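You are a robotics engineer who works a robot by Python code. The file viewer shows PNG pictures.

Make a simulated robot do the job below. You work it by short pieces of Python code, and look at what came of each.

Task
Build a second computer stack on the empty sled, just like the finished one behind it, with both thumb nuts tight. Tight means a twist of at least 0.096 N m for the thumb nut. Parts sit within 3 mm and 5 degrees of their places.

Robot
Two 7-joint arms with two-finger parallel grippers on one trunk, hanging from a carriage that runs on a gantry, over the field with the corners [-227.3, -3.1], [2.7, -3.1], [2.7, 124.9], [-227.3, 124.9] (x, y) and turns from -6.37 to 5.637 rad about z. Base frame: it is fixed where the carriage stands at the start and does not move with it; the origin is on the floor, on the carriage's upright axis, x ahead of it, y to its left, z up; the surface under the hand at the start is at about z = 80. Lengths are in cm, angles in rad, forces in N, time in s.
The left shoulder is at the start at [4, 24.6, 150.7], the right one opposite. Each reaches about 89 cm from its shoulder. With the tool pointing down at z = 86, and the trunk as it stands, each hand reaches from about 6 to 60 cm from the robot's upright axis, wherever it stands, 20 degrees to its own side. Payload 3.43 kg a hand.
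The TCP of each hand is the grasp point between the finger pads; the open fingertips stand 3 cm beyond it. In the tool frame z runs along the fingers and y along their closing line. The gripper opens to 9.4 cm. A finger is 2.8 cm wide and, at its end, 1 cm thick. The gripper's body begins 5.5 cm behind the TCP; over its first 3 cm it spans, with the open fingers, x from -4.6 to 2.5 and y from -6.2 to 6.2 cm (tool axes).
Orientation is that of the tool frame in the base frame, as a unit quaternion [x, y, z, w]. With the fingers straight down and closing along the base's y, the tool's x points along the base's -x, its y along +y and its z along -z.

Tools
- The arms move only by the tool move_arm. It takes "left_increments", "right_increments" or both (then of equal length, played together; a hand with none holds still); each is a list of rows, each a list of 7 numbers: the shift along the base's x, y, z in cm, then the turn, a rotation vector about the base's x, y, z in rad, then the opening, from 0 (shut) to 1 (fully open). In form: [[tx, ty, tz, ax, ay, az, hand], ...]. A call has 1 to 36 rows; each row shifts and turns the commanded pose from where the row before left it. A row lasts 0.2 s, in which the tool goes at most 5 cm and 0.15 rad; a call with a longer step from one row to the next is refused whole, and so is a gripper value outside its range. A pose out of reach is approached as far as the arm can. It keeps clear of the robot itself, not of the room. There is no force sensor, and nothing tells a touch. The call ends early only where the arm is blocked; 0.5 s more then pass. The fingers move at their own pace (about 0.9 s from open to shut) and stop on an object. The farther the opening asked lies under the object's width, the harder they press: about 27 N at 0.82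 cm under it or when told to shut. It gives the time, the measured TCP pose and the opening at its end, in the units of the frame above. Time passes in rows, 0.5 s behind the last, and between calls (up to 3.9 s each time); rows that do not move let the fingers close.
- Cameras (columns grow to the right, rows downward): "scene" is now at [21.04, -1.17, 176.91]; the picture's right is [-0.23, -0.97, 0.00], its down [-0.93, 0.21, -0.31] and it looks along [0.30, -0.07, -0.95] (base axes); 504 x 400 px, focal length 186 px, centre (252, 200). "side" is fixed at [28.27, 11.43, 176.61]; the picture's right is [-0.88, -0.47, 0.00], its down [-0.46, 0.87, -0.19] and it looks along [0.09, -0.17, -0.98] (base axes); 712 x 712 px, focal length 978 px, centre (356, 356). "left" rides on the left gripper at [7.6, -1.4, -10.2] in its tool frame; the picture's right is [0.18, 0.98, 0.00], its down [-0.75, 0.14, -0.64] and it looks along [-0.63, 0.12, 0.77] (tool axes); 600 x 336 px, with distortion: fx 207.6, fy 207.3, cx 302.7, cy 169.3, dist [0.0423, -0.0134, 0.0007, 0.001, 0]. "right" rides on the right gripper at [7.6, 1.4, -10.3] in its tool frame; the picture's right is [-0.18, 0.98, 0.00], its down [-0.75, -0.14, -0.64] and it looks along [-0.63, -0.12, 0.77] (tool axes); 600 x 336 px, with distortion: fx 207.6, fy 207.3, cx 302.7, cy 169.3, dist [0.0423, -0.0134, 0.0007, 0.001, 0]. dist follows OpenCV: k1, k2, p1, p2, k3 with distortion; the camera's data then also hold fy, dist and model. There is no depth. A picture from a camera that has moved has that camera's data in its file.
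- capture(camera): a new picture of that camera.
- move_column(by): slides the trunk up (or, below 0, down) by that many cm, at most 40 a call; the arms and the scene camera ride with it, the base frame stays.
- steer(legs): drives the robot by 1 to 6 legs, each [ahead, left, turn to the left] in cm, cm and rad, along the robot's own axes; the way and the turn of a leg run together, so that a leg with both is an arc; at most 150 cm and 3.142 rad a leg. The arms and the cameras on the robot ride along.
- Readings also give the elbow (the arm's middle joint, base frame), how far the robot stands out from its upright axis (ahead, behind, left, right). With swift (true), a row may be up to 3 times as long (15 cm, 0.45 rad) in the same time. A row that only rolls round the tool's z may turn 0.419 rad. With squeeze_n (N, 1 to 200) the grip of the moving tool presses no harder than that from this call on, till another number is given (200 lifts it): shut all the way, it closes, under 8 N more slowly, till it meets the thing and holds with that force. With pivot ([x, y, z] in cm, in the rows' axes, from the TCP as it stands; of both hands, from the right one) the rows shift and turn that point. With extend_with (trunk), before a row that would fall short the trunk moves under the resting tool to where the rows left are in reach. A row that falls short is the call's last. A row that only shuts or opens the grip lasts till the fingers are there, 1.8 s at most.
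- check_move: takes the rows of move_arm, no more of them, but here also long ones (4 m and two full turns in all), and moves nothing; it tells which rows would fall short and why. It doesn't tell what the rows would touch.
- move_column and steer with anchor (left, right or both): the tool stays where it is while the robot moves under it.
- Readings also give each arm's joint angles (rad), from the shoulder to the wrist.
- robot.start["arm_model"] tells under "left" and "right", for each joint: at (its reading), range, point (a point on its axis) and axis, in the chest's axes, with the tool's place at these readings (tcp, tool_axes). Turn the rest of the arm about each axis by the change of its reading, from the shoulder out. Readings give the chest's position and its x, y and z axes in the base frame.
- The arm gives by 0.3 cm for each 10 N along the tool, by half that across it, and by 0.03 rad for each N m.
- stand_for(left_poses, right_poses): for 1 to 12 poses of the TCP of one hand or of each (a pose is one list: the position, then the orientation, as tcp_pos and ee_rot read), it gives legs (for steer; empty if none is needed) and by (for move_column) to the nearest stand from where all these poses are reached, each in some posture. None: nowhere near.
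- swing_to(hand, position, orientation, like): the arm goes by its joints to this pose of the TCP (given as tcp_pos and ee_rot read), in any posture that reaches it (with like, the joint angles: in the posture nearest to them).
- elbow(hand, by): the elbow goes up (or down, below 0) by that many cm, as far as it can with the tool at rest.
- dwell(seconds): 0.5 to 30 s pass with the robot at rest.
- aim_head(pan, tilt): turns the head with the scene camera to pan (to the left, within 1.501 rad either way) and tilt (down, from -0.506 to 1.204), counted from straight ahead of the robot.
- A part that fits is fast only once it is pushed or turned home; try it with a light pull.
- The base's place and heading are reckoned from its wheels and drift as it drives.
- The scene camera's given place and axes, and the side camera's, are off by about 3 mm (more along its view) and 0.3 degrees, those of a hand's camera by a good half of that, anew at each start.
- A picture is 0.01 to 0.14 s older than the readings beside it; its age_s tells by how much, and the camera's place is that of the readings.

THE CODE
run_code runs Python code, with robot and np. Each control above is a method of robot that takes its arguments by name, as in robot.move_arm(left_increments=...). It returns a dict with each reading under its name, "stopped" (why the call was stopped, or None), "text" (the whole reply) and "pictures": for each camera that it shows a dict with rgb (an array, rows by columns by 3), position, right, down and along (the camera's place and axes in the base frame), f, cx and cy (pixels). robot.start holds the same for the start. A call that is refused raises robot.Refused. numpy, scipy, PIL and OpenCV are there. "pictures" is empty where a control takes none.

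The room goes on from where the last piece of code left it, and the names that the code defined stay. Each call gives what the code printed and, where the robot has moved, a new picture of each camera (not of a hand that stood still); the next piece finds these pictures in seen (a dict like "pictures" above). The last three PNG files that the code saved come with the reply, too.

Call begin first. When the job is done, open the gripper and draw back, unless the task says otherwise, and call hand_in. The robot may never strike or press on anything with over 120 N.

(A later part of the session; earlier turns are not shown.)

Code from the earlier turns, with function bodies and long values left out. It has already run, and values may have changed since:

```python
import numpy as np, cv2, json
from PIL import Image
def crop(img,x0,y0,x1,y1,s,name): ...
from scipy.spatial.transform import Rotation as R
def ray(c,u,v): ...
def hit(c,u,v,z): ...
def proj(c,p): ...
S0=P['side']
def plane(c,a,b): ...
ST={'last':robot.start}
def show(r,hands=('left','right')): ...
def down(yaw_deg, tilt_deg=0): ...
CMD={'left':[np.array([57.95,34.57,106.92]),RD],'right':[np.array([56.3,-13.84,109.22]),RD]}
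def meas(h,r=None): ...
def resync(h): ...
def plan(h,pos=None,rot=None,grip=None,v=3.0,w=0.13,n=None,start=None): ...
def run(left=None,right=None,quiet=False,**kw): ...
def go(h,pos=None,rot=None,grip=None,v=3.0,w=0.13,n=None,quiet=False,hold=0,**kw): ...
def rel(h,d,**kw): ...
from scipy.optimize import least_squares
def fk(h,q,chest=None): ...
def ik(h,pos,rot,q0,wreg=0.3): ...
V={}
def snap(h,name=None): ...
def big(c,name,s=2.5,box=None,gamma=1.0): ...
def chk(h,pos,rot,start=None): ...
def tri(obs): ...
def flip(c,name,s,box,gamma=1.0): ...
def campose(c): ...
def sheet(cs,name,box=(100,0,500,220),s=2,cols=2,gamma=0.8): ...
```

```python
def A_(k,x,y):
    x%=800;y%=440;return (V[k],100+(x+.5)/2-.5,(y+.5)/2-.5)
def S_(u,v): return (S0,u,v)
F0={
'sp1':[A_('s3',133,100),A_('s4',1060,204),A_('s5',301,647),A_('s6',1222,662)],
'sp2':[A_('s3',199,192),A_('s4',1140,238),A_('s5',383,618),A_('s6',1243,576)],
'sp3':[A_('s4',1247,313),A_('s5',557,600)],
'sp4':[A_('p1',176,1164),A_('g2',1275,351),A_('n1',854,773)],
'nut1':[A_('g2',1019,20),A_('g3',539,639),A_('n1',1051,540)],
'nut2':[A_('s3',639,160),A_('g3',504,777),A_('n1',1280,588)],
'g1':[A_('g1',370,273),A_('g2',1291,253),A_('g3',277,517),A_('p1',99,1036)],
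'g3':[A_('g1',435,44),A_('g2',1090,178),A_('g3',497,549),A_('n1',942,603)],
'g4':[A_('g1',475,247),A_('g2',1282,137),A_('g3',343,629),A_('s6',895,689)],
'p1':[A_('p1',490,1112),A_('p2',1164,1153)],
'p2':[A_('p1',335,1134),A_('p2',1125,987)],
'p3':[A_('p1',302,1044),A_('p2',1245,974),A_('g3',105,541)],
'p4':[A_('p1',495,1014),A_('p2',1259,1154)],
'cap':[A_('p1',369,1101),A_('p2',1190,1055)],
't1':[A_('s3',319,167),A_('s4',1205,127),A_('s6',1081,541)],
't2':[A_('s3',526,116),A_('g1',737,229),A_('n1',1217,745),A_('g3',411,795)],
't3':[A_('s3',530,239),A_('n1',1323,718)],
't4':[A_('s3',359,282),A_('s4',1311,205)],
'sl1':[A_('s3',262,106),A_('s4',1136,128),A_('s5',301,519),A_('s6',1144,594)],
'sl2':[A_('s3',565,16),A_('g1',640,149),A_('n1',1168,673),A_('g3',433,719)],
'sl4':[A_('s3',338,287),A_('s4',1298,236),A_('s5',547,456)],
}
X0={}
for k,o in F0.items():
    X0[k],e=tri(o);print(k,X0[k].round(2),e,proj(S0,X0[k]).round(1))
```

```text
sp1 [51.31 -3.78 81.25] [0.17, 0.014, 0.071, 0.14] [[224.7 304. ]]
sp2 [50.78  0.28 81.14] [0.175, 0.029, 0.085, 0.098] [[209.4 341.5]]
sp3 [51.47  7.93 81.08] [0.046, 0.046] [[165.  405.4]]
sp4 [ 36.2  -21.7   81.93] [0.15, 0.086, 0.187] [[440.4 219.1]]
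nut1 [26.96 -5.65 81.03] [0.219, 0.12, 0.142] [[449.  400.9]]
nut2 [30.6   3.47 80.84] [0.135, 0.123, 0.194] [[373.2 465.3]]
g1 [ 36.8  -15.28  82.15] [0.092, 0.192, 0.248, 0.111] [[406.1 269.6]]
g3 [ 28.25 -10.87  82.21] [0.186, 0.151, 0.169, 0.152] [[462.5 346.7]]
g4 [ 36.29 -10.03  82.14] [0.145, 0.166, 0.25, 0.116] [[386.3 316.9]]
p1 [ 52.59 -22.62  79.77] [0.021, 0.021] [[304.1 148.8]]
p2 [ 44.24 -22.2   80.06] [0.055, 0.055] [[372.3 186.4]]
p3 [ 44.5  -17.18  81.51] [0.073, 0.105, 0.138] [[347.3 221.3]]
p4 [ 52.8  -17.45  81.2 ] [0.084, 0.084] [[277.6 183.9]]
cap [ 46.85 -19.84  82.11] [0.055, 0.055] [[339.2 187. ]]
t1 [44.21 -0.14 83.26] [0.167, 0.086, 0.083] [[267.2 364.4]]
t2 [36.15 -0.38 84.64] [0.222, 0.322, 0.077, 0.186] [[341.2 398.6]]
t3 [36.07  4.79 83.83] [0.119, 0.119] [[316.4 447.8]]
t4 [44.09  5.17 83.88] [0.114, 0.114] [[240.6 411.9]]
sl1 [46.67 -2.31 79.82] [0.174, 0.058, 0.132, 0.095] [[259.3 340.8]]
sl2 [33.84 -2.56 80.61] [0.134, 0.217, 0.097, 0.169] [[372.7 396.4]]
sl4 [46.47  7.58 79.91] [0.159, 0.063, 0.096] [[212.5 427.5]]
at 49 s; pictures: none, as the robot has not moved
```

```python
# nominal hand-eye
def he_nominal(cs):
    ts=[];rs=[]
    for c in cs:
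        p,M=campose(c);tp,tq=c['meas'];ts.append(tq.inv().apply(p-tp));rs.append(R.from_matrix(tq.inv().as_matrix()@M))
    return np.mean(ts,0),R.concatenate(rs).mean()
HEN={'right':he_nominal([c for c in V.values() if c['hand']=='right'])}
HEN['left']=(HEN['right'][0]*[1,-1,1],R.from_matrix(np.diag([1,-1,1])@HEN['right'][1].as_matrix()@np.diag([-1,1,1])))
print(HEN['right'][0],HEN['right'][1].as_matrix().round(3).T,HEN['left'][1].as_matrix().round(3).T)
HE={'right':np.zeros(6),'left':np.zeros(6),'side':np.zeros(6)}
def toolpose(c):
    p,M=campose(c);t,r=HEN[c['hand']]
    q3=R.from_matrix(M)*r.inv();q2=c['meas'][1];q1=c['cmd'][1]
    q=R.concatenate([q1,q2,q3]).mean(weights=[0.5,1,1])
    p3=p-q3.apply(t)
    return (c['cmd'][0]*1.0+c['meas'][0]+0.7*p3)/2.7,q
def camfix(c,he=None,d=None):
    o=dict(c)
    if 'hand' in c:
        he=HE[c['hand']] if he is None else he
        if 'tp' not in c: c['tp']=toolpose(c)
        tp,tq=c['tp']
        d=c.get('d') if d is None else d
        if d is not None: tp=tp+d[:3];tq=R.from_rotvec(d[3:])*tq
        t,r=HEN[c['hand']];t=t+he[:3];r=R.from_rotvec(he[3:])*r
        p=tp+tq.apply(t);M=(tq*r).as_matrix();o['tool']=(tp,tq)
    else:
        he=HE['side'] if he is None else he
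        p,M=campose(S0);p=p+he[:3];M=R.from_rotvec(he[3:]).as_matrix()@M
    o['position']=p;o['right'],o['down'],o['along']=M.T
    return o
def fproj(c,X):
    X=np.atleast_2d(X)-c['position'];x=X@c['right'];y=X@c['down'];z=X@c['along'];x=x/z;y=y/z
    if c.get('dist') is not None:
        k1,k2,p1,p2,k3=c['dist'];r2=x*x+y*y;f=1+k1*r2+k2*r2*r2
        x,y=x*f+2*p1*x*y+p2*(r2+2*x*x),y*f+p1*(r2+2*y*y)+2*p2*x*y
    return np.stack([c['f']*x+c['cx'],c.get('fy',c['f'])*y+c['cy']],1)
V['S0']=dict(S0)
def BA(OBS,X,fixhe=(),sp=0.05,sr=0.003,verbose=True):
    # OBS: list of (view,feature,u,v,sigma)
    vs=sorted({o[0] for o in OBS if 'hand' in V[o[0]]});fs=sorted({o[1] for o in OBS})
    hs=['right','left','side']
    x0=np.r_[np.concatenate([HE[h] for h in hs]),np.concatenate([V[v].get('d',np.zeros(6)) for v in vs]),np.concatenate([X[f] for f in fs])]
    allv=sorted({o[0] for o in OBS});by={v:[o for o in OBS if o[0]==v] for v in allv}
    fi={v:np.array([fs.index(o[1]) for o in by[v]]) for v in allv};uv={v:np.array([o[2:4] for o in by[v]]) for v in allv};sg={v:np.array([o[4] for o in by[v]])[:,None] for v in allv}
    HE0={h:HE[h].copy() for h in hs}
    def un(x): return {h:x[6*i:6*i+6] for i,h in enumerate(hs)},x[18:18+6*len(vs)].reshape(-1,6),x[18+6*len(vs):].reshape(-1,3)
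    def f(x):
        he,d,pts=un(x);res=[]
        for v in allv:
            c=V[v];cc=camfix(c,he[c.get('hand','side')],d[vs.index(v)] if v in vs else None)
            res.append(((fproj(cc,pts[fi[v]])-uv[v])/sg[v]).ravel())
        for h in hs:
            if h in fixhe: res.append((he[h]-HE0[h])/np.array([1e-3]*3+[1e-5]*3))
            else: res.append(he[h]/np.array([.3]*3+[.006]*3))
        res.append((d/np.array([sp]*3+[sr]*3)).ravel())
        return np.concatenate(res)
    s=least_squares(f,x0,loss='soft_l1',f_scale=2,x_scale='jac',max_nfev=30)
    he,d,pts=un(s.x)
    for h in hs: HE[h]=he[h].copy()
    for i,v in enumerate(vs): V[v]['d']=d[i].copy()
    for i,k in enumerate(fs): X[k]=pts[i].copy()
    out=[]
    for v in allv:
        e=fproj(camfix(V[v]),pts[fi[v]])-uv[v]
        out+=[(v,o[1],ee) for o,ee in zip(by[v],e)]
    if verbose:
        print('rms px',np.sqrt(np.mean([e[2]@e[2] for e in out])),'d rms',np.sqrt((d**2).mean(0)).round(4))
        for h in hs: print(h,HE[h].round(4))
        print('big',[(a,b,e.round(1)) for a,b,e in out if np.hypot(*e)>1.2])
    return out
names={id(c):k for k,c in V.items()}
OBS=[(names[id(c)],k,u,v,0.5) for k,o in F0.items() for c,u,v in o]
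for k,(u,v) in dict(sp1=(222.3,306.2),sp2=(207.6,343),sp3=(164.6,404),sp4=(438,220.4),nut1=(445.6,401.8),nut2=(369,466.4),g1=(403.9,271),g3=(459.2,348),g4=(384,317.7),p1=(303.2,150.8),p2=(369,187.5),p3=(344.5,222.4),p4=(277.2,184.8),cap=(336.7,188),sl1=(256,342.2),sl2=(368.5,398),sl4=(211.5,425.5)).items(): OBS.append(('S0',k,u,v,0.5))
X={k:v.copy() for k,v in X0.items()}
BA(OBS,X);
for k in X: print(k,X[k].round(2))
```

```text
[  7.61626712   1.42157103 -10.26731282] [[-0.185  0.983  0.   ]
 [-0.753 -0.141 -0.642]
 [-0.631 -0.119  0.767]] [[ 0.185  0.983 -0.   ]
 [-0.753  0.141 -0.642]
 [-0.631  0.119  0.767]]
rms px 0.34526869113086195 d rms [0.0122 0.0191 0.0217 0.0005 0.0005 0.0011]
right [-0.1459 -0.1145  0.1311  0.002  -0.0009  0.0016]
left [-0.  0. -0. -0.  0. -0.]
side [-0.1113 -0.1207  0.1361 -0.002   0.0009 -0.0011]
big []
sp1 [51.04 -3.71 81.99]
sp2 [50.51  0.19 81.92]
sp3 [51.22  7.5  81.83]
sp4 [ 36.1  -21.78  81.99]
nut1 [27.01 -5.7  81.38]
nut2 [30.69  3.44 81.08]
g1 [ 36.7  -15.36  82.34]
g3 [ 28.27 -10.91  82.43]
g4 [ 36.21 -10.17  82.36]
p1 [ 52.25 -22.56  80.37]
p2 [ 44.2  -22.13  80.63]
p3 [ 44.44 -17.21  81.88]
p4 [ 52.47 -17.56  81.78]
cap [ 46.74 -19.86  82.61]
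t1 [44.18 -0.23 83.93]
t2 [36.21 -0.4  84.61]
t3 [36.09  4.76 83.89]
t4 [44.05  4.98 84.38]
sl1 [46.58 -2.3  80.62]
sl2 [33.92 -2.56 80.57]
sl4 [46.37  7.18 80.73]
at 49 s; pictures: none, as the robot has not moved
```

```python
go('right',[36,-20,100],down(0))
go('left',[44,16,96],down(0))
go('left',[42,3,90],down(0));snap('left','l1')
go('left',[49,3,90],down(-45));snap('left','l2')
go('left',[41,2.6,89.5],down(-88.5));snap('left','l3')
go('left',[36,-3,90],down(-110));snap('left','l4')
go('left',[40.2,3,91],down(80));snap('left','l5')
go('left',[40.2,14,94],down(-88.5))
go('left',[40.2,10,90],down(-88.5,45));snap('left','l6')
sheet([V[k] for k in ['l1','l2','l3','l4','l5','l6']],'a.png')
```

```text
right t=51.1 cmd=[ 36. -20. 100.] err=[ 0.01 -0.01 -0.1 ] rerr=[0.002 0.004 0.004] w=9.4 el=[0.44, -15.28, 116.68] j=[-0.192, -0.091, 0.194, 1.918, -0.337, -1.726, 0.124] chz=150.61
left t=53.4 cmd=[44. 16. 96.] err=[0.08 0.13 0.04] rerr=[ 0.002 -0.002  0.002] w=9.39 el=[10.23, 29.2, 117.23] j=[0.101, -0.037, -0.398, 1.489, 0.113, -1.595, 0.286] chz=150.61
left t=55.4 cmd=[42.  3. 90.] err=[ 0.12 -0.01  0.18] rerr=[0.002 0.    0.002] w=9.39 el=[14.75, 24.49, 119.21] j=[0.253, -0.159, -0.632, 1.077, -0.122, -1.374, 0.77] chz=150.78
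left t=57.3 cmd=[49.  3. 90.] err=[-0.03 -0.02  0.05] rerr=[ 0.004 -0.002  0.001] w=9.39 el=[24.13, 22.85, 124.79] j=[0.579, -0.206, -0.642, 0.634, -0.508, -1.171, 0.335] chz=150.73
left t=59.0 cmd=[41.   2.6 89.5] err=[0.01 0.03 0.11] rerr=[ 0.006  0.003 -0.004] w=9.39 el=[20.87, 27.04, 121.62] j=[0.466, -0.075, -0.845, 0.934, -0.864, -1.18, 0.08] chz=150.73
left t=60.2 cmd=[36. -3. 90.] err=[-0.02  0.    0.26] rerr=[0.    0.    0.001] w=9.39 el=[20.72, 24.28, 121.91] j=[0.471, -0.143, -1.007, 0.937, -0.923, -1.164, -0.059] chz=150.73
left t=65.3 cmd=[40.2  3.  91. ] err=[-0.13  0.08  0.03] rerr=[-0.002 -0.004 -0.002] w=9.39 el=[31.93, 26.53, 131.56] j=[0.995, -0.061, -1.855, 0.995, -1.047, -0.353, -2.276] chz=150.73
left t=67.9 cmd=[40.2 14.  94. ] err=[-0.13 -6.08 -1.57] rerr=[-0.006 -0.     1.647] w=9.39 el=[35.65, 24.03, 142.39] j=[1.386, -0.175, -2.56, 1.3, -0.599, 0.038, -3.016] chz=150.99
left t=68.6 cmd=[40.2 10.  90. ] err=[-0.18 -2.74  2.32] rerr=[0.54  0.701 1.541] w=9.39 el=[35.99, 24.94, 142.19] j=[1.382, -0.15, -2.55, 1.314, -0.559, 0.023, -3.023] chz=150.99
at 69 s; pictures: scene, right, left, side, a.png
```

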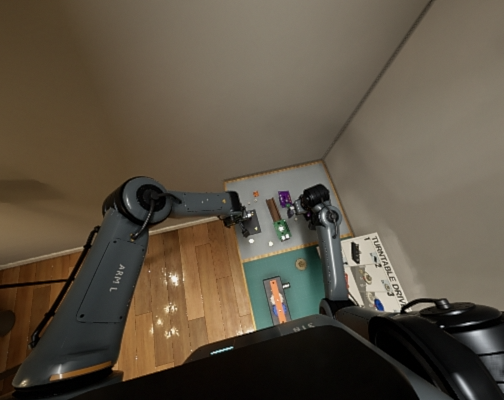

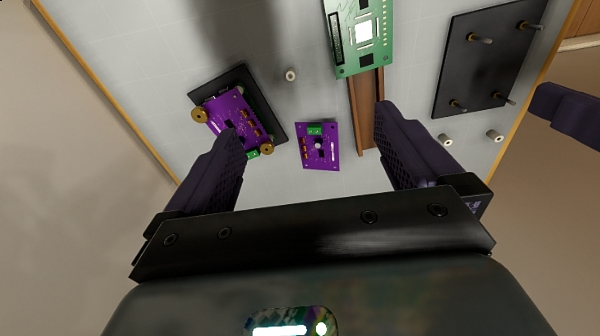

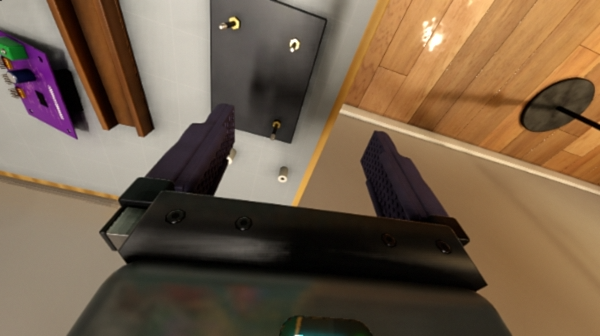

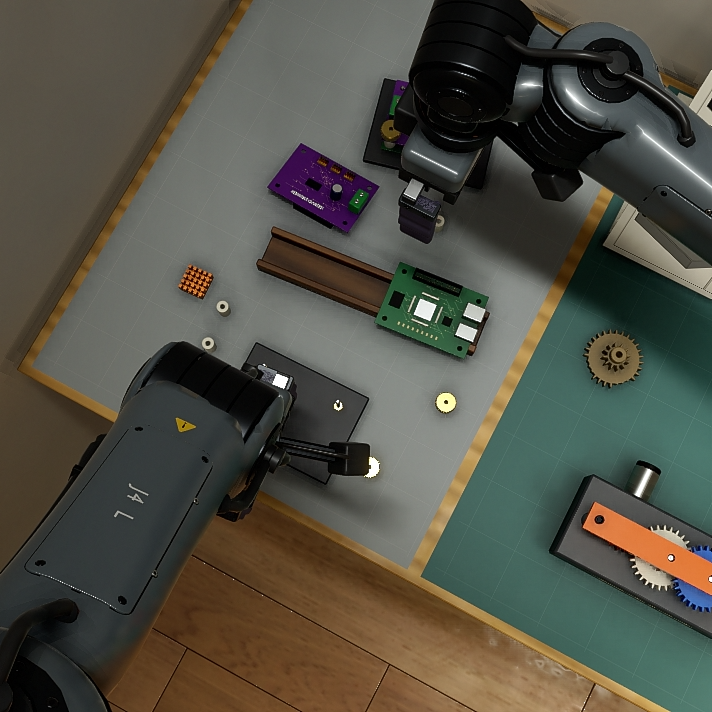

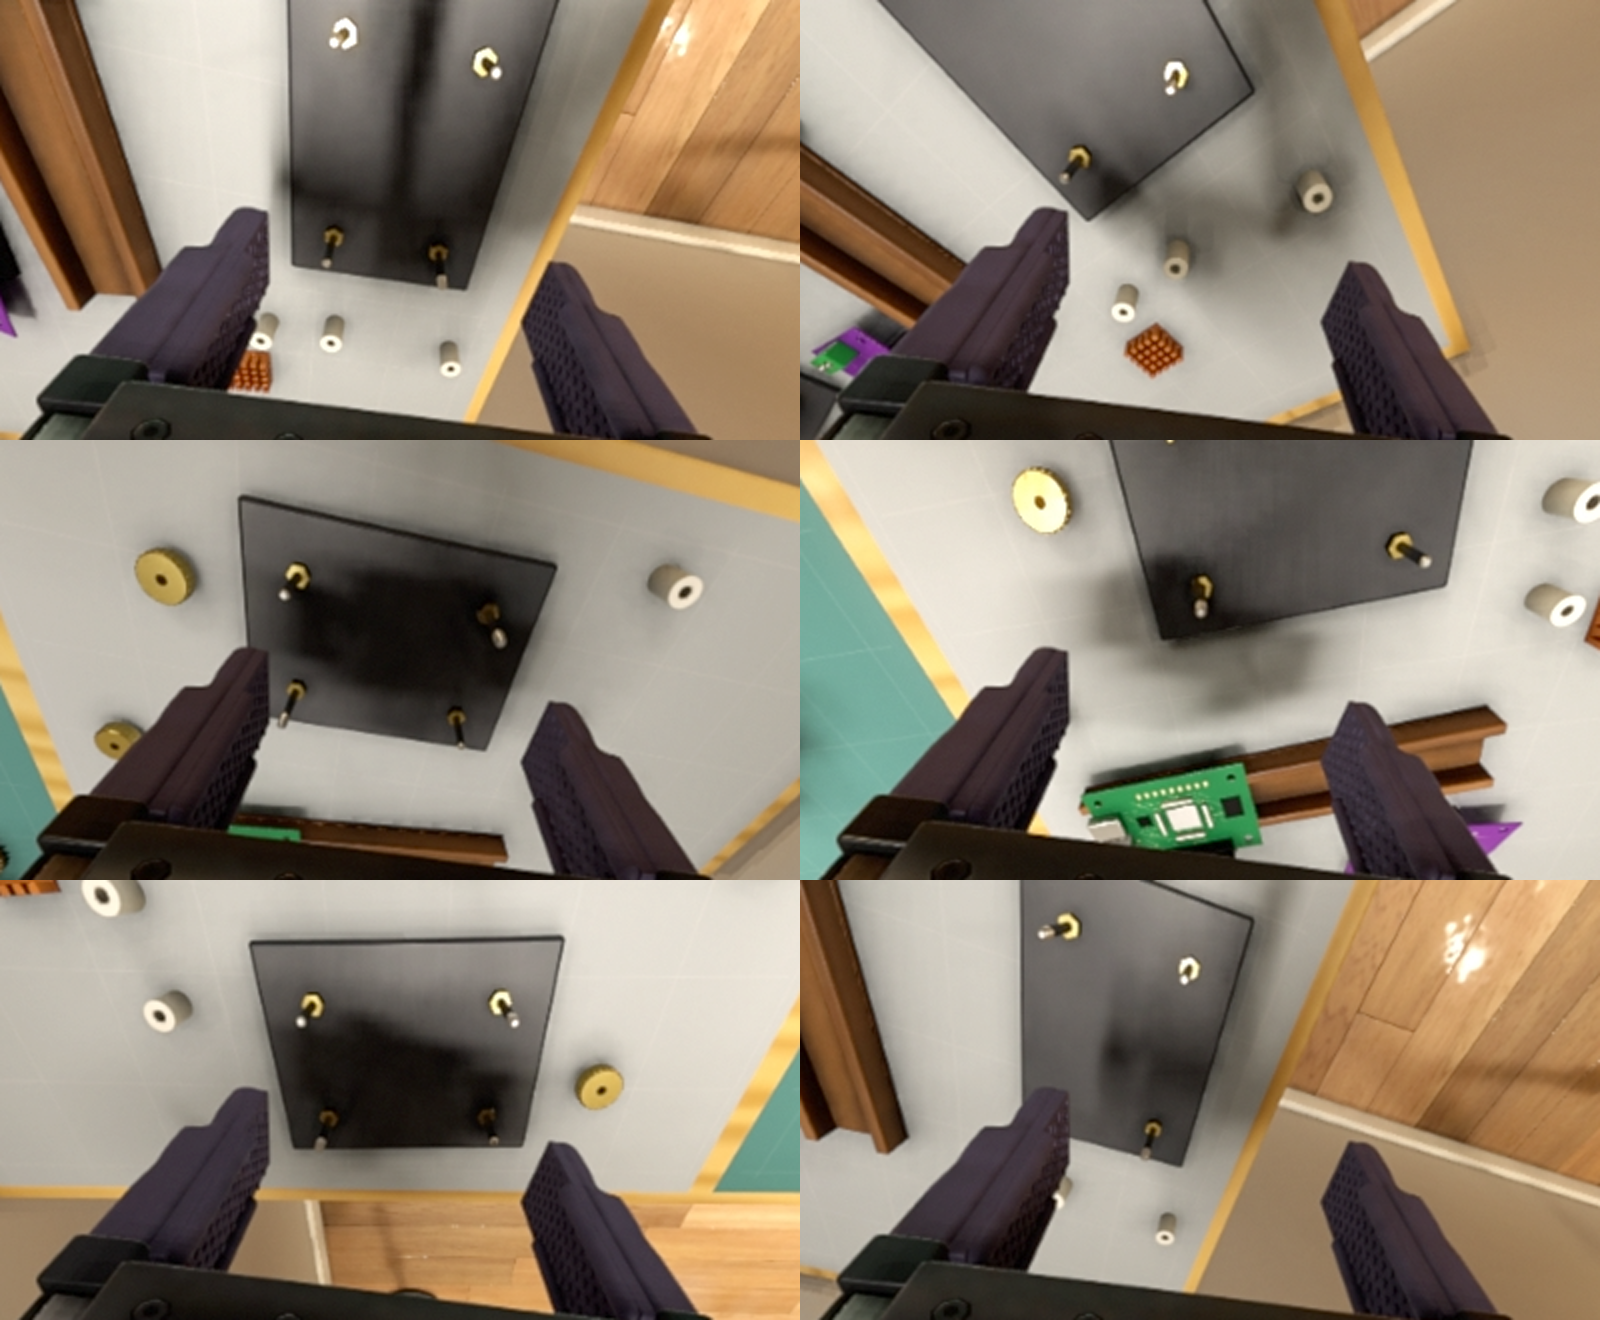

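```python
print(ST['last']['text'])
V.pop('l6')
_run=run
class Short(Exception): pass
def run(left=None,right=None,quiet=False,tol=0.6,**kw):
    r=_run(left=left,right=right,quiet=quiet,**kw)
    for k,v in (('left',left),('right',right)):
        if not v: continue
        p,q=meas(k)
        if r['stopped'] or 'out of reach' in r['text'] or np.linalg.norm(p-CMD[k][0])>tol or (q*CMD[k][1].inv()).magnitude()>0.06:
            print(r['text']);raise Short(k)
    return r
def yawof(q):
    x=-q.apply([1,0,0]);return np.degrees(np.arctan2(x[1],x[0]))
def swing(h,pos,rot,like):
    r=robot.swing_to(hand=h,position=list(map(float,pos)),orientation=list(map(float,rot.as_quat())),like=list(map(float,like)));ST['last']=r
    CMD[h]=[np.array(pos,float),rot];p,q=meas(h)
    print(h,'swing',r['stopped'],(p-pos).round(2),r[h+'_joint angles'],r[h+'_elbow'])
resync('left');print(CMD['left'][0],yawof(CMD['left'][1]))
go('left',[40,20,98],down(40))
go('left',[40,22,100],down(130))
```

```text
clock: 68.6
left_tcp_pos: [40.02, 7.26, 92.32]
left_ee_rot: [-0.056, 0.998, -0.025, -0.002]
left_width: 9.39
left_joint angles: [1.382, -0.15, -2.55, 1.314, -0.559, 0.023, -3.023]
left_elbow: [35.99, 24.94, 142.19]
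left hand out of reach, approached as far as the arm can: row 1 (row 1: joint 3, 7 at its end (1 is at the shoulder); short by 0.5 cm and 0.052 rad)
right_tcp_pos: [36.05, -20.02, 100.04]
right_ee_rot: [-0.001, 1.0, 0.0, -0.002]
right_width: 9.4
right_joint angles: [-0.187, -0.094, 0.204, 1.906, -0.384, -1.716, 0.161]
right_elbow: [0.81, -15.29, 117.12]
left joints allow a turn about the tool's z of: [0.0, -6.283]
trunk travel left (down, up): [-74.0, 4.1]
robot x, y, heading: [0.02, 7.16, 0.001]
stands out: [44.7, 9.4, 31.1, 33.3]
chest position: [-0.08, 6.99, 150.99]
chest axes: [[1.0, 0.0001, 0.0], [-0.0001, 1.0, -0.0001], [0.0, 0.0001, 1.0]]
head pan, tilt: [-0.229, 1.255]
[40.02  7.26 92.32] 6.4135749945215705
left t=70.2 cmd=[40. 20. 98.] err=[ 0.04  0.26 -0.01] rerr=[ 0.001 -0.002 -0.002] w=9.39 el=[36.39, 40.06, 144.95] j=[1.457, 0.316, -2.325, 1.662, -0.792, -0.175, -2.698] chz=150.6
left t=73.1 cmd=[ 40.  22. 100.] err=[-0.02  0.24 -0.08] rerr=[-0.     0.     0.004] w=9.39 el=[33.48, 45.79, 141.34] j=[1.299, 0.513, -2.0, 1.693, -1.037, -0.302, -1.288] chz=150.6
at 73 s; pictures: scene, left, side
```

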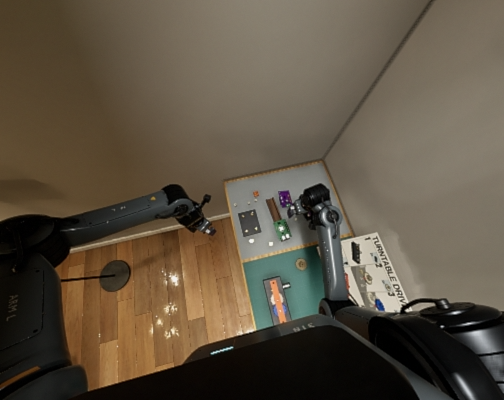

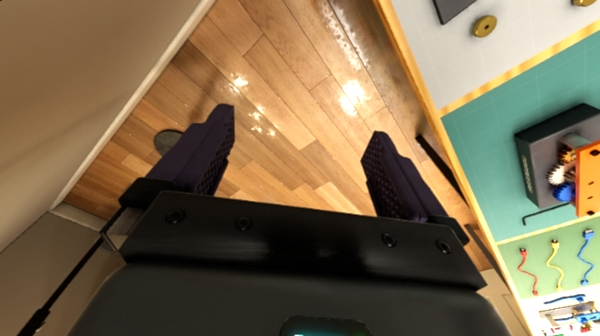

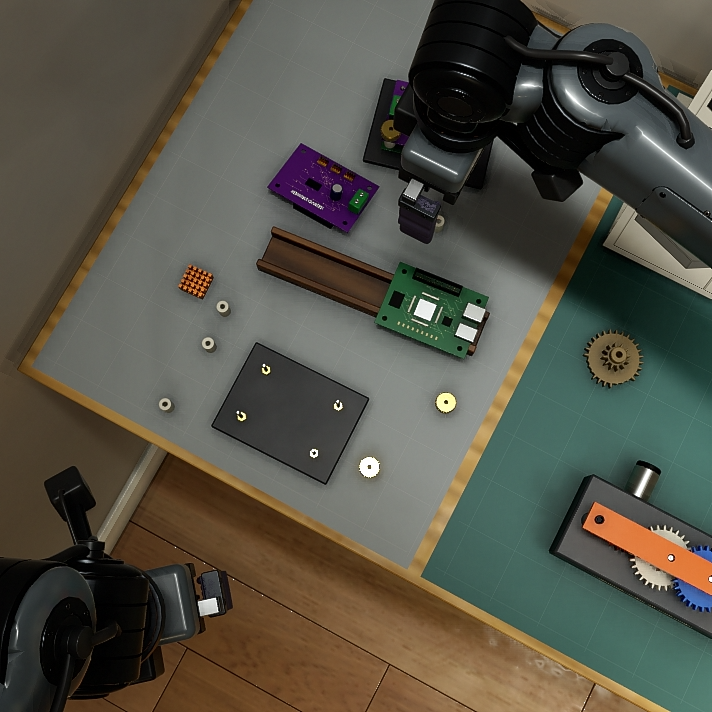

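```python
go('left',[40,22,100],down(200))
go('left',[40,22,98],down(271.5))
go('left',[40.2,14,92],down(271.5,50))
go('left',[40.2,10,88],down(271.5,50));snap('left','l6')
def warp(c,O,ex,ey,w,h,res=100,gamma=0.8,interp=cv2.INTER_CUBIC):
    # picture of the plane through O; ex to the right, ey upward; w,h in cm
    a=(np.arange(int(w*res))+.5)/res-w/2;b=h/2-(np.arange(int(h*res))+.5)/res
    Pn=np.array(O,float)+a[None,:,None]*np.array(ex,float)+b[:,None,None]*np.array(ey,float)
    uv=fproj(camfix(c),Pn.reshape(-1,3)).reshape(len(b),len(a),2).astype(np.float32)
    img=cv2.remap(np.asarray(c['rgb']),uv[...,0],uv[...,1],interp)
    return (255*(img/255.)**gamma).astype(np.uint8)
def grid(img,O2,w,h,res,step=1.0,col=(255,255,0),lab=True,sx=1):
    img=img.copy();ov=img.copy()
    for x in np.arange(np.ceil((O2[0]-w/2)/step)*step,O2[0]+w/2,step):
        u=int(round(((x-O2[0])*sx+w/2)*res-.5));cv2.line(ov,(u,0),(u,img.shape[0]),col,1)
    for y in np.arange(np.ceil((O2[1]-h/2)/step)*step,O2[1]+h/2,step):
        v=int(round((O2[1]+h/2-y)*res-.5));cv2.line(ov,(0,v),(img.shape[1],v),col,1)
    img=cv2.addWeighted(img,.7,ov,.3,0)
    if lab:
        for x in np.arange(np.ceil((O2[0]-w/2)/step)*step,O2[0]+w/2,step):
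            cv2.putText(img,f'{x:g}',(int(((x-O2[0])*sx+w/2)*res)+2,12),0,.42,col,1)
        for y in np.arange(np.ceil((O2[1]-h/2)/step)*step,O2[1]+h/2,step):
            cv2.putText(img,f'{y:g}',(2,int((O2[1]+h/2-y)*res)-2),0,.42,col,1)
    return img
def ortho(c,O,w,h,res=100,step=1.0,gamma=0.8):
    return grid(warp(c,O,[1,0,0],[0,1,0],w,h,res,gamma),O[:2],w,h,res,step)
def save(ims,name,cols=2):
    H=max(i.shape[0] for i in ims);W=max(i.shape[1] for i in ims)
    ims=[np.pad(i,((0,H-i.shape[0]+3),(0,W-i.shape[1]+3),(0,0))) for i in ims]
    while len(ims)%cols: ims.append(ims[0]*0)
    Image.fromarray(np.vstack([np.hstack(ims[i:i+cols]) for i in range(0,len(ims),cols)])).save(name)
save([ortho(V[k],[32.5,-13.1,82.37],11,8.5,70) for k in ['g1','g2','g3','S0']],'a.png')
flip(V['l6'],'b.png',6,(180,20,420,180),0.7)
```

```text
left t=75.5 cmd=[ 40.  22. 100.] err=[-0.04  0.24 -0.08] rerr=[-0.001  0.008  0.001] w=9.39 el=[31.33, 47.22, 137.61] j=[1.162, 0.56, -1.794, 1.674, -1.159, -0.38, -0.147] chz=150.57
left t=77.9 cmd=[40. 22. 98.] err=[-0.08  0.1  -0.25] rerr=[-0.01   0.001  0.005] w=9.39 el=[29.07, 47.18, 133.74] j=[0.983, 0.565, -1.597, 1.599, -1.21, -0.492, 0.976] chz=150.68
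left t=79.8 cmd=[40.2 14.  92. ] err=[-0.09  0.22 -0.2 ] rerr=[-0.005  0.002 -0.005] w=9.39 el=[22.76, 48.61, 127.84] j=[0.667, 0.613, -1.489, 1.292, -0.497, 0.272, 0.415] chz=150.71
left t=80.7 cmd=[40.2 10.  88. ] err=[ 0.13  0.2  -0.03] rerr=[-0.005  0.002 -0.005] w=9.39 el=[23.13, 43.37, 125.16] j=[0.641, 0.45, -1.51, 1.091, -0.463, 0.298, 0.377] chz=150.71
at 81 s; pictures: scene, left, side, a.png, b.png
```

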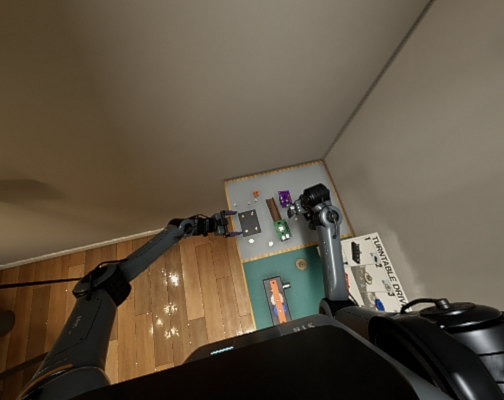

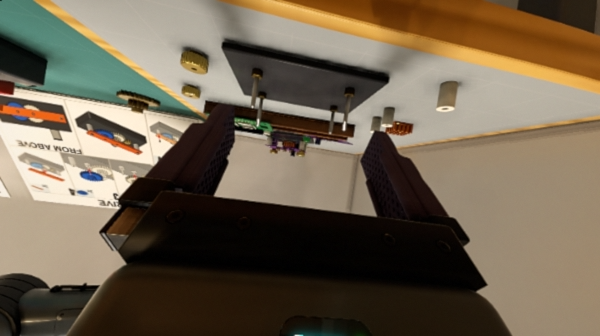

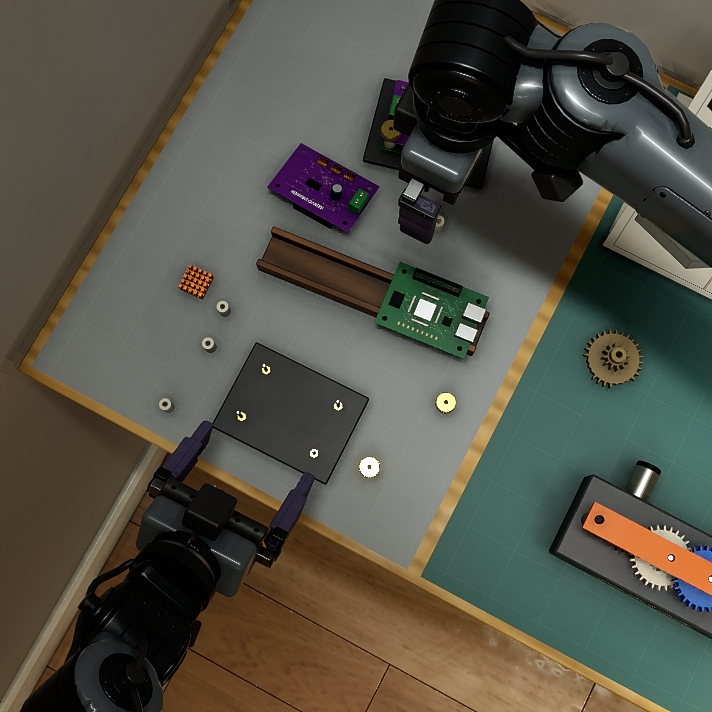

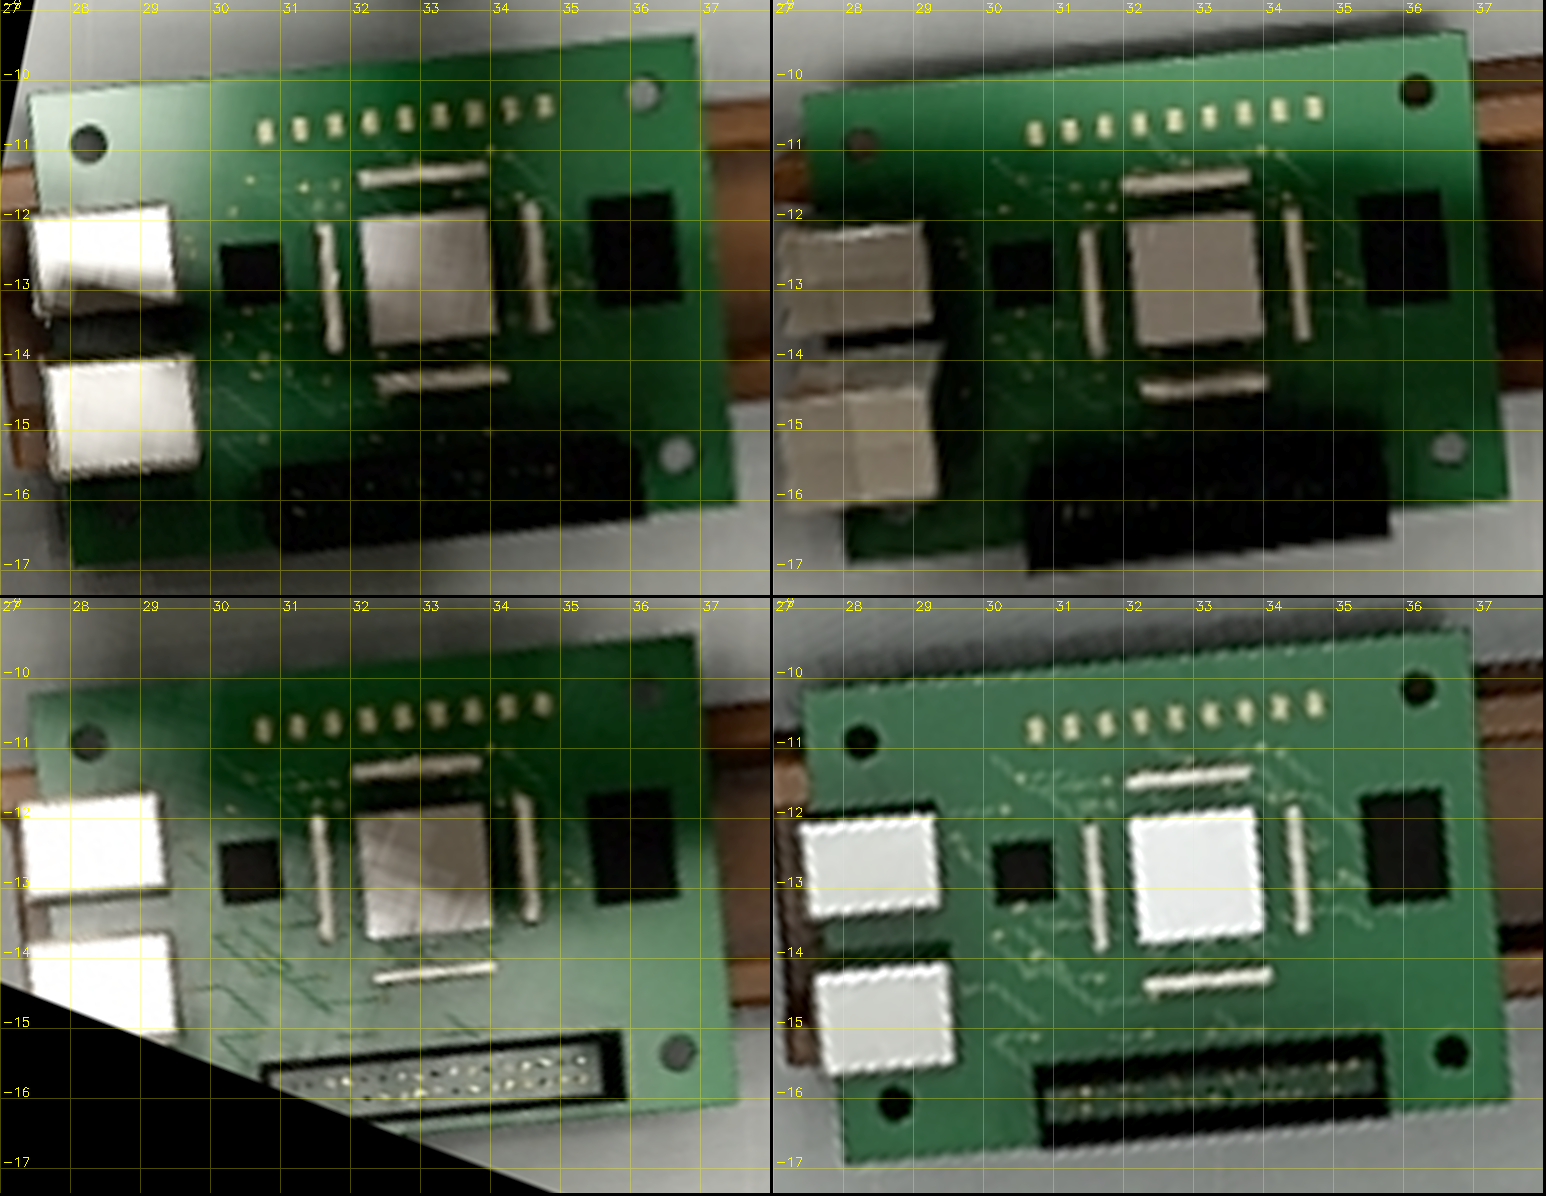

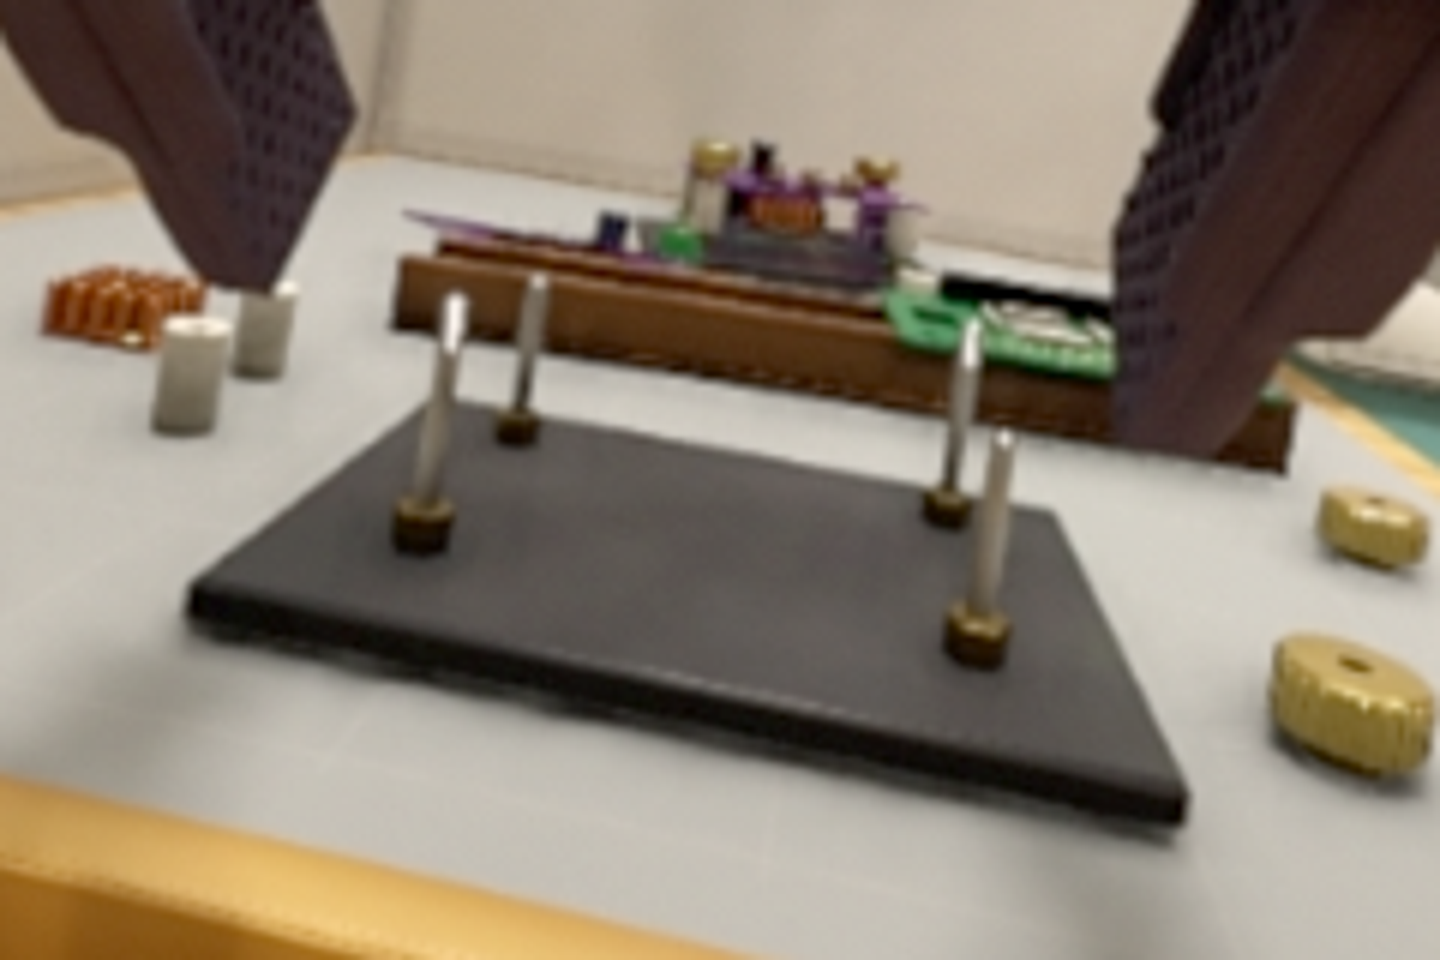

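```python
from scipy import ndimage as ndi
def fimg(c,sig=0.4):
    if 'fi' not in c: c['fi']=ndi.gaussian_filter((np.asarray(c['rgb'])/255.)**1.0,(sig,sig,0))
    return c['fi']
def samp(c,cc,Pn):
    uv=fproj(cc,Pn.reshape(-1,3));im=fimg(c)
    return np.stack([ndi.map_coordinates(im[...,i],[uv[:,1],uv[:,0]],order=1,mode='nearest') for i in range(3)],1).reshape(*Pn.shape[:-1],3)
def basis(n):
    n=np.array(n,float);n/=np.linalg.norm(n);a=np.cross([0,1,0],n);a/=np.linalg.norm(a);return a,np.cross(n,a),n
def circfit(c,X0,r,n=(0,0,1),srch=0.2,dr=0.07,pol=0):
    cc=camfix(c);a,b,n=basis(n);th=np.linspace(0,2*np.pi,32,endpoint=False);D=np.cos(th)[:,None]*a+np.sin(th)[:,None]*b
    best=np.zeros(2)
    for S,st in((srch,0.03),(0.04,0.005)):
        g=np.arange(-S,S+1e-9,st);G=np.stack(np.meshgrid(g,g),-1).reshape(-1,2)+best
        Cn=X0+G[:,:1]*a+G[:,1:]*b
        d=samp(c,cc,Cn[:,None]+(r+dr)*D)-samp(c,cc,Cn[:,None]+(r-dr)*D)
        if pol: sc=(pol*d.mean(2));sc=(np.sign(sc)*np.sqrt(abs(sc))).mean(1)
        else: sc=np.sqrt(np.linalg.norm(d,axis=2)).mean(1)
        best=G[np.argmax(sc)]
    Xf=X0+best[0]*a+best[1]*b
    return Xf,fproj(cc,Xf)[0],sc.max()
# masks of own fingers (open)
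def visible(c,Xp,m=8):
    cc=camfix(c)
    if (Xp-cc['position'])@cc['along']<3: return False
    u,v=fproj(cc,Xp)[0];H,W=c['rgb'].shape[:2]
    if not(m<u<W-m and m<v<H-m): return False
    if 'hand' in c:
        if c['hand']=='right': polys=[[(225,125),(237,126),(250,160),(238,215),(385,195),(372,140),(373,100),(392,98),(420,117),(445,150),(470,168),(497,190),(500,245),(600,336),(90,336),(125,280),(145,225),(198,152)]]
        else: polys=[[(215,102),(236,102),(237,140),(218,195),(375,215),(358,160),(375,128),(390,132),(414,158),(450,213),(472,230),(490,290),(520,336),(60,336),(98,235),(120,190),(145,172),(190,122)]]
        if cv2.pointPolygonTest(np.array(polys[0],np.float32),(float(u),float(v)),True)>-m*0.7: return False
    return True
X['g2']=X['g1']+X['g3']-X['g4']
pn=np.cross(X['p4']-X['p2'],X['p3']-X['p1']);pn/=np.linalg.norm(pn);pn*=np.sign(pn[2]);print('pn',pn)
CF={**{k:(0.23,(0,0,1),1) for k in['sp1','sp2','sp3','sp4']},**{k:(0.2,(0,0,1),1) for k in['nut1','nut2']},**{k:(0.26,(0,0,1),0) for k in['g1','g3','g4']},**{k:(0.26,pn,0) for k in['p1','p2','p3','p4']}}
def auto(views,srch=0.2):
    obs=[];tiles=[]
    for v in views:
        c=V[v];cc=camfix(c)
        for k,(r,n,pol) in CF.items():
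            if not visible(c,X[k]): continue
            d=cc['position']-X[k];dist=np.linalg.norm(d);el=d@np.array(n)/dist
            if (v!='S0' and dist>30) or el<0.55: continue
            Xf,uv,sc=circfit(c,X[k],r,n,srch,pol=pol)
            a,b,_=basis(n);t=warp(c,Xf,a,b,1.4,1.4,60);cv2.circle(t,(42,42),int(r*60),(255,0,0),1);cv2.putText(t,f'{v}{k}',(0,10),0,.35,(255,255,0));cv2.putText(t,f'{sc:.2f}',(0,80),0,.35,(255,255,0))
            tiles.append(t);obs.append((v,k,uv[0],uv[1],0.25,sc))
    return obs,tiles
ob,tiles=auto(list(V),0.25);save(tiles,'a.png',14)
```

```text
pn [ 0.00882138 -0.25907362  0.96581729]
at 81 s; pictures: a.png
```

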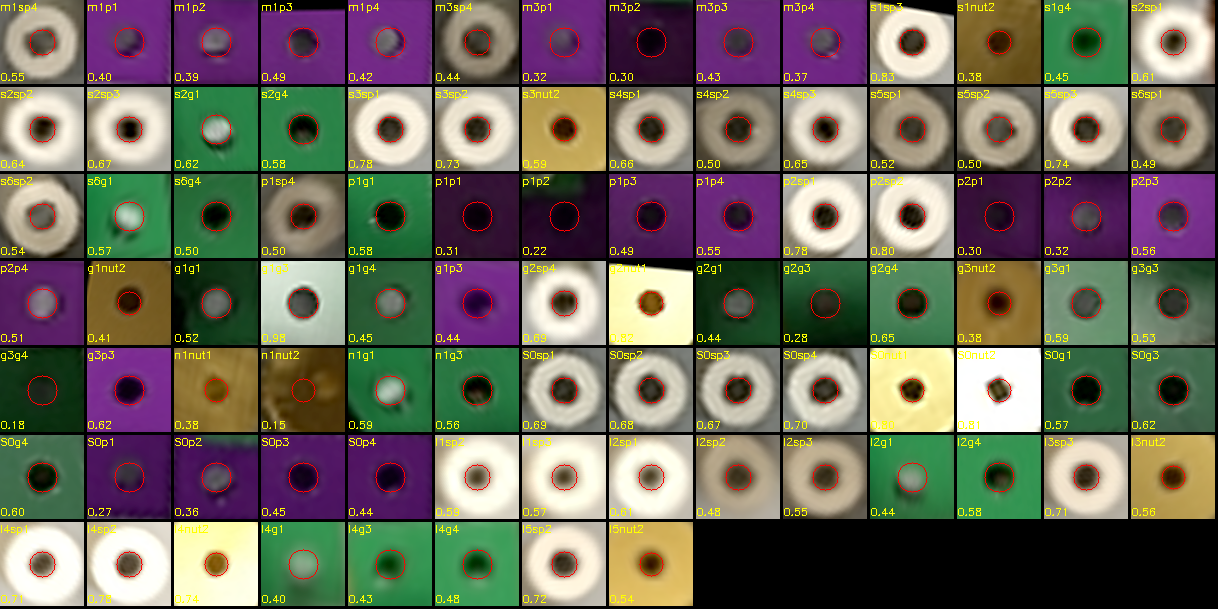

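```python
MAN=[o[:4]+(0.7,) for o in OBS if o[1] not in CF]
def A2(k,f,x,y,s=0.7):
    c,u,v=A_(k,x,y);return (k,f,u,v,s)
MAN+=[A2('l1','t2',334,42),A2('l1','t3',495,72),A2('l1','t1',327,263),A2('l1','t4',442,285),A2('l1','sl1',292,267),A2('l1','sl4',467,290),
A2('l2','t4',1169,91),A2('l2','t1',1065,179),A2('l2','sl1',1088,221),A2('l2','sl4',1253,92),
A2('l3','t3',284,595),A2('l3','t4',501,641),A2('l3','t2',281,723),A2('l3','t1',461,745),A2('l3','sl1',486,750),A2('l3','sl4',556,568),
A2('l4','t2',1201,611),A2('l4','t1',1425,562),A2('l4','sl2',1162,640),A2('l4','sl1',1447,586),
A2('l5','t1',301,1022),A2('l5','t2',515,1021),A2('l5','t4',320,1145),A2('l5','t3',494,1141),A2('l5','sl4',293,1149),A2('l5','sl1',250,943),A2('l5','sl2',563,938)]
def Fl(k,f,x,y,box,s,sg=0.7):
    return (k,f,box[2]-(x+.5)/s-.5,box[3]-(y+.5)/s-.5,sg)
bx=(180,20,420,180)
MAN+=[Fl('l6','t4',457,295,bx,6),Fl('l6','t1',539,276,bx,6),Fl('l6','t2',974,320,bx,6),Fl('l6','t3',1005,432,bx,6),Fl('l6','sp2',200,325,bx,6),Fl('l6','nut2',1355,663,bx,6),Fl('l6','nut1',1375,500,bx,6),Fl('l6','sl4',188,587,bx,6)]
AUTO=[o[:5] for o in ob if o[5]>0.25 and (o[0],o[1]) not in [('l2','g1'),('S0','nut2')]]
out=BA(AUTO+MAN,X)
for k in X: print(k,X[k].round(3))
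for v in V:
    if 'd' in V[v]: print(v,V[v]['d'].round(3))
```

```text
rms px 0.3973808508759525 d rms [0.0166 0.021  0.0263 0.0007 0.0008 0.001 ]
right [-0.0982 -0.159   0.1373 -0.0009 -0.0037  0.0007]
left [-0.062  -0.0288  0.2322  0.0003  0.0003 -0.0031]
side [-0.1152 -0.1561  0.0848 -0.0019  0.001  -0.0004]
big [('g1', 'sl2', array([1.2, 0.2])), ('l3', 'sl4', array([ 0.7, -1. ])), ('l5', 't4', array([-0.4,  1.3]))]
sp1 [51.062 -3.702 82.016]
sp2 [50.498  0.221 82.019]
sp3 [51.179  7.488 82.009]
sp4 [ 36.12  -21.769  82.066]
nut1 [27.005 -5.725 81.352]
nut2 [30.714  3.452 81.371]
g1 [ 36.702 -15.348  82.241]
g3 [ 28.251 -10.926  82.302]
g4 [ 36.213 -10.187  82.28 ]
p1 [ 52.267 -22.579  80.297]
p2 [ 44.231 -22.204  80.27 ]
p3 [ 44.439 -17.197  81.834]
p4 [ 52.461 -17.537  81.768]
cap [ 46.748 -19.856  82.583]
t1 [44.187 -0.188 83.928]
t2 [36.199 -0.365 84.518]
t3 [36.069  4.794 83.961]
t4 [44.056  4.969 84.459]
sl1 [46.567 -2.255 80.76 ]
sl2 [33.897 -2.556 80.612]
sl4 [46.358  7.184 80.732]
g2 [ 28.75  -16.107  82.407]
m1 [-0.015 -0.023 -0.029 -0.001  0.002 -0.001]
m3 [ 0.008  0.001 -0.003  0.    -0.001 -0.001]
s1 [-0.002  0.016  0.007  0.001  0.     0.001]
s2 [ 0.025  0.027  0.05  -0.001 -0.002  0.002]
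s3 [-0.002  0.022  0.04  -0.     0.001  0.001]
s4 [ 0.032 -0.003 -0.034 -0.    -0.     0.   ]
s5 [ 0.006  0.013  0.026  0.    -0.     0.002]
s6 [-0.014 -0.008 -0.006 -0.001 -0.    -0.001]
p1 [-0.035  0.029 -0.005 -0.001 -0.    -0.001]
p2 [0.001 0.011 0.014 0.    0.    0.002]
g1 [-0.002  0.013 -0.074 -0.     0.001 -0.001]
g2 [ 0.006 -0.016  0.004 -0.001 -0.001 -0.001]
g3 [ 0.005 -0.034  0.005 -0.001 -0.    -0.001]
n1 [-0.031  0.022 -0.007  0.001  0.001 -0.   ]
l1 [ 0.023 -0.034  0.012 -0.001 -0.001  0.   ]
l2 [-0.009  0.034 -0.004  0.     0.     0.001]
l3 [ 0.009 -0.023  0.021 -0.    -0.001 -0.   ]
l4 [ 0.016 -0.009  0.002 -0.001  0.001 -0.   ]
l5 [-0.006 -0.017 -0.017 -0.002  0.001 -0.   ]
l6 [-0.013 -0.016 -0.013  0.     0.001 -0.   ]
at 81 s; pictures: none, as the robot has not moved
```

```python
bx=(190,10,390,150);b4=(170,60,430,220)
def Bg(k,f,x,y,s=2.5,box=(0,0),sg=0.6): return (k,f,box[0]+(x+.5)/s-.5,box[1]+(y+.5)/s-.5,sg)
M2=[Bg('m1','mn4',848,355),Bg('m2','mn4',873,161),Fl('m5','mn4',332,414,bx,7),Bg('m4','mn4',845,257,5,b4),Bg('S0','mn4',255,393,5,(340,50)),
Bg('m1','mn2',690,480),Bg('m2','mn2',664,365),Fl('m5','mn2',897,189,bx,7),Bg('S0','mn2',702,249,5,(340,50)),
Bg('m1','mp3',632,363),Bg('m2','mp3',584,189),Fl('m5','mp3',1181,398,bx,7),Bg('m4','mp3',344,262,5,b4),Bg('S0','mp3',669,550,5,(340,50)),
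Bg('m1','mp1',874,440),Bg('m2','mp1',900,319),Bg('S0','mp1',286,151,5,(340,50)),
Fl('m5','mg4',295,818,bx,7),Bg('m4','mg4',864,28,5,b4),Bg('m2','mg4',876,102),Bg('S0','mg4',208,493,5,(340,50)),
Fl('m5','mg3',1214,606,bx,7),Bg('m4','mg3',329,146,5,b4),Bg('m2','mg3',600,172),Bg('S0','mg3',655,593,5,(340,50)),
Bg('m1','mt3',657,376),Bg('m2','mt3',616,212),Fl('m5','mt3',1076,376,bx,7),Bg('m4','mt3',402,274,5,b4),
Bg('m1','mcap',800,427),Bg('m2','mcap',806,281),Fl('m5','mcap',534,287,bx,7),Bg('S0','mcap',407,282,5,(340,50))]
for f in {o[1] for o in M2}: X[f]=tri([(camfix(V[o[0]]),o[2],o[3]) for o in M2 if o[1]==f])[0]
out=BA(AUTO+MAN+M2,X)
for k in sorted({o[1] for o in M2}): print(k,X[k].round(2))
# table height from the mat's grid lines: photo-consistency of high-passed views
def hp(c,O,w,h):
    g=warp(c,O,[1,0,0],[0,1,0],w,h,20,1.0).astype(np.float32).mean(2)
    return np.clip((g-ndi.gaussian_filter(g,3))/ndi.gaussian_filter(g,3),-.03,.03)
for O,w,h,vs in [((55,4),6,11,['s4','s5','l2','S0']),((41,-5.5),10,4.5,['s6','l4','s1','S0']),((27,-0.5),5,6,['n1','S0','l3'])]:
    sc=[]
    for z in np.arange(79.6,80.65,0.05):
        ims=[hp(V[v],[*O,z],w,h) for v in vs];sc.append((np.mean(np.mean(ims,0)**2),z))
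    print(max(sc))
pc=(X['p1']+X['p2']+X['p3']+X['p4'])/4
ex=(X['p1']-X['p2']+X['p4']-X['p3']);ex/=np.linalg.norm(ex);ey=(X['p3']-X['p2']+X['p4']-X['p1']);ey-=ex*(ex@ey);ey/=np.linalg.norm(ey);print(pc,ex,ey)
save([grid(warp(V[k],pc,ex,ey,11,8.5,70,0.6),[0,0],11,8.5,70) for k in ['p1','p2','m1','S0']],'a.png')
```

```text
rms px 0.3888891946262559 d rms [0.0174 0.0196 0.025  0.0007 0.0008 0.001 ]
right [-0.0937 -0.1613  0.1664 -0.0009 -0.0038  0.0004]
left [-0.062  -0.0302  0.2578  0.0003  0.0004 -0.0032]
side [-0.1889 -0.1679  0.0362 -0.0018  0.0002 -0.0003]
big [('g1', 'sl2', array([1.2, 0.2])), ('l3', 'sl4', array([ 0.7, -1. ])), ('l5', 't4', array([-0.4,  1.3]))]
mcap [ 42.86 -30.66  85.16]
mg3 [ 35.77 -28.53  81.57]
mg4 [ 44.98 -26.18  81.62]
mn2 [ 37.94 -34.13  85.04]
mn4 [ 44.45 -27.11  85.05]
mp1 [ 46.68 -32.79  83.56]
mp3 [ 35.74 -28.51  83.71]
mt3 [ 36.68 -29.08  83.85]
(np.float32(4.3640823e-05), np.float64(80.09999999999997))
(np.float32(4.0827446e-05), np.float64(79.99999999999997))
code20:18: RuntimeWarning: invalid value encountered in divide
  return np.clip((g-ndi.gaussian_filter(g,3))/ndi.gaussian_filter(g,3),-.03,.03)
(np.float32(nan), np.float64(79.6))
[ 48.35155225 -19.87834853  81.01451292] [ 0.99902891 -0.04404467 -0.00113824] [0.04248341 0.95612543 0.28986088]
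at 81 s; pictures: a.png
```

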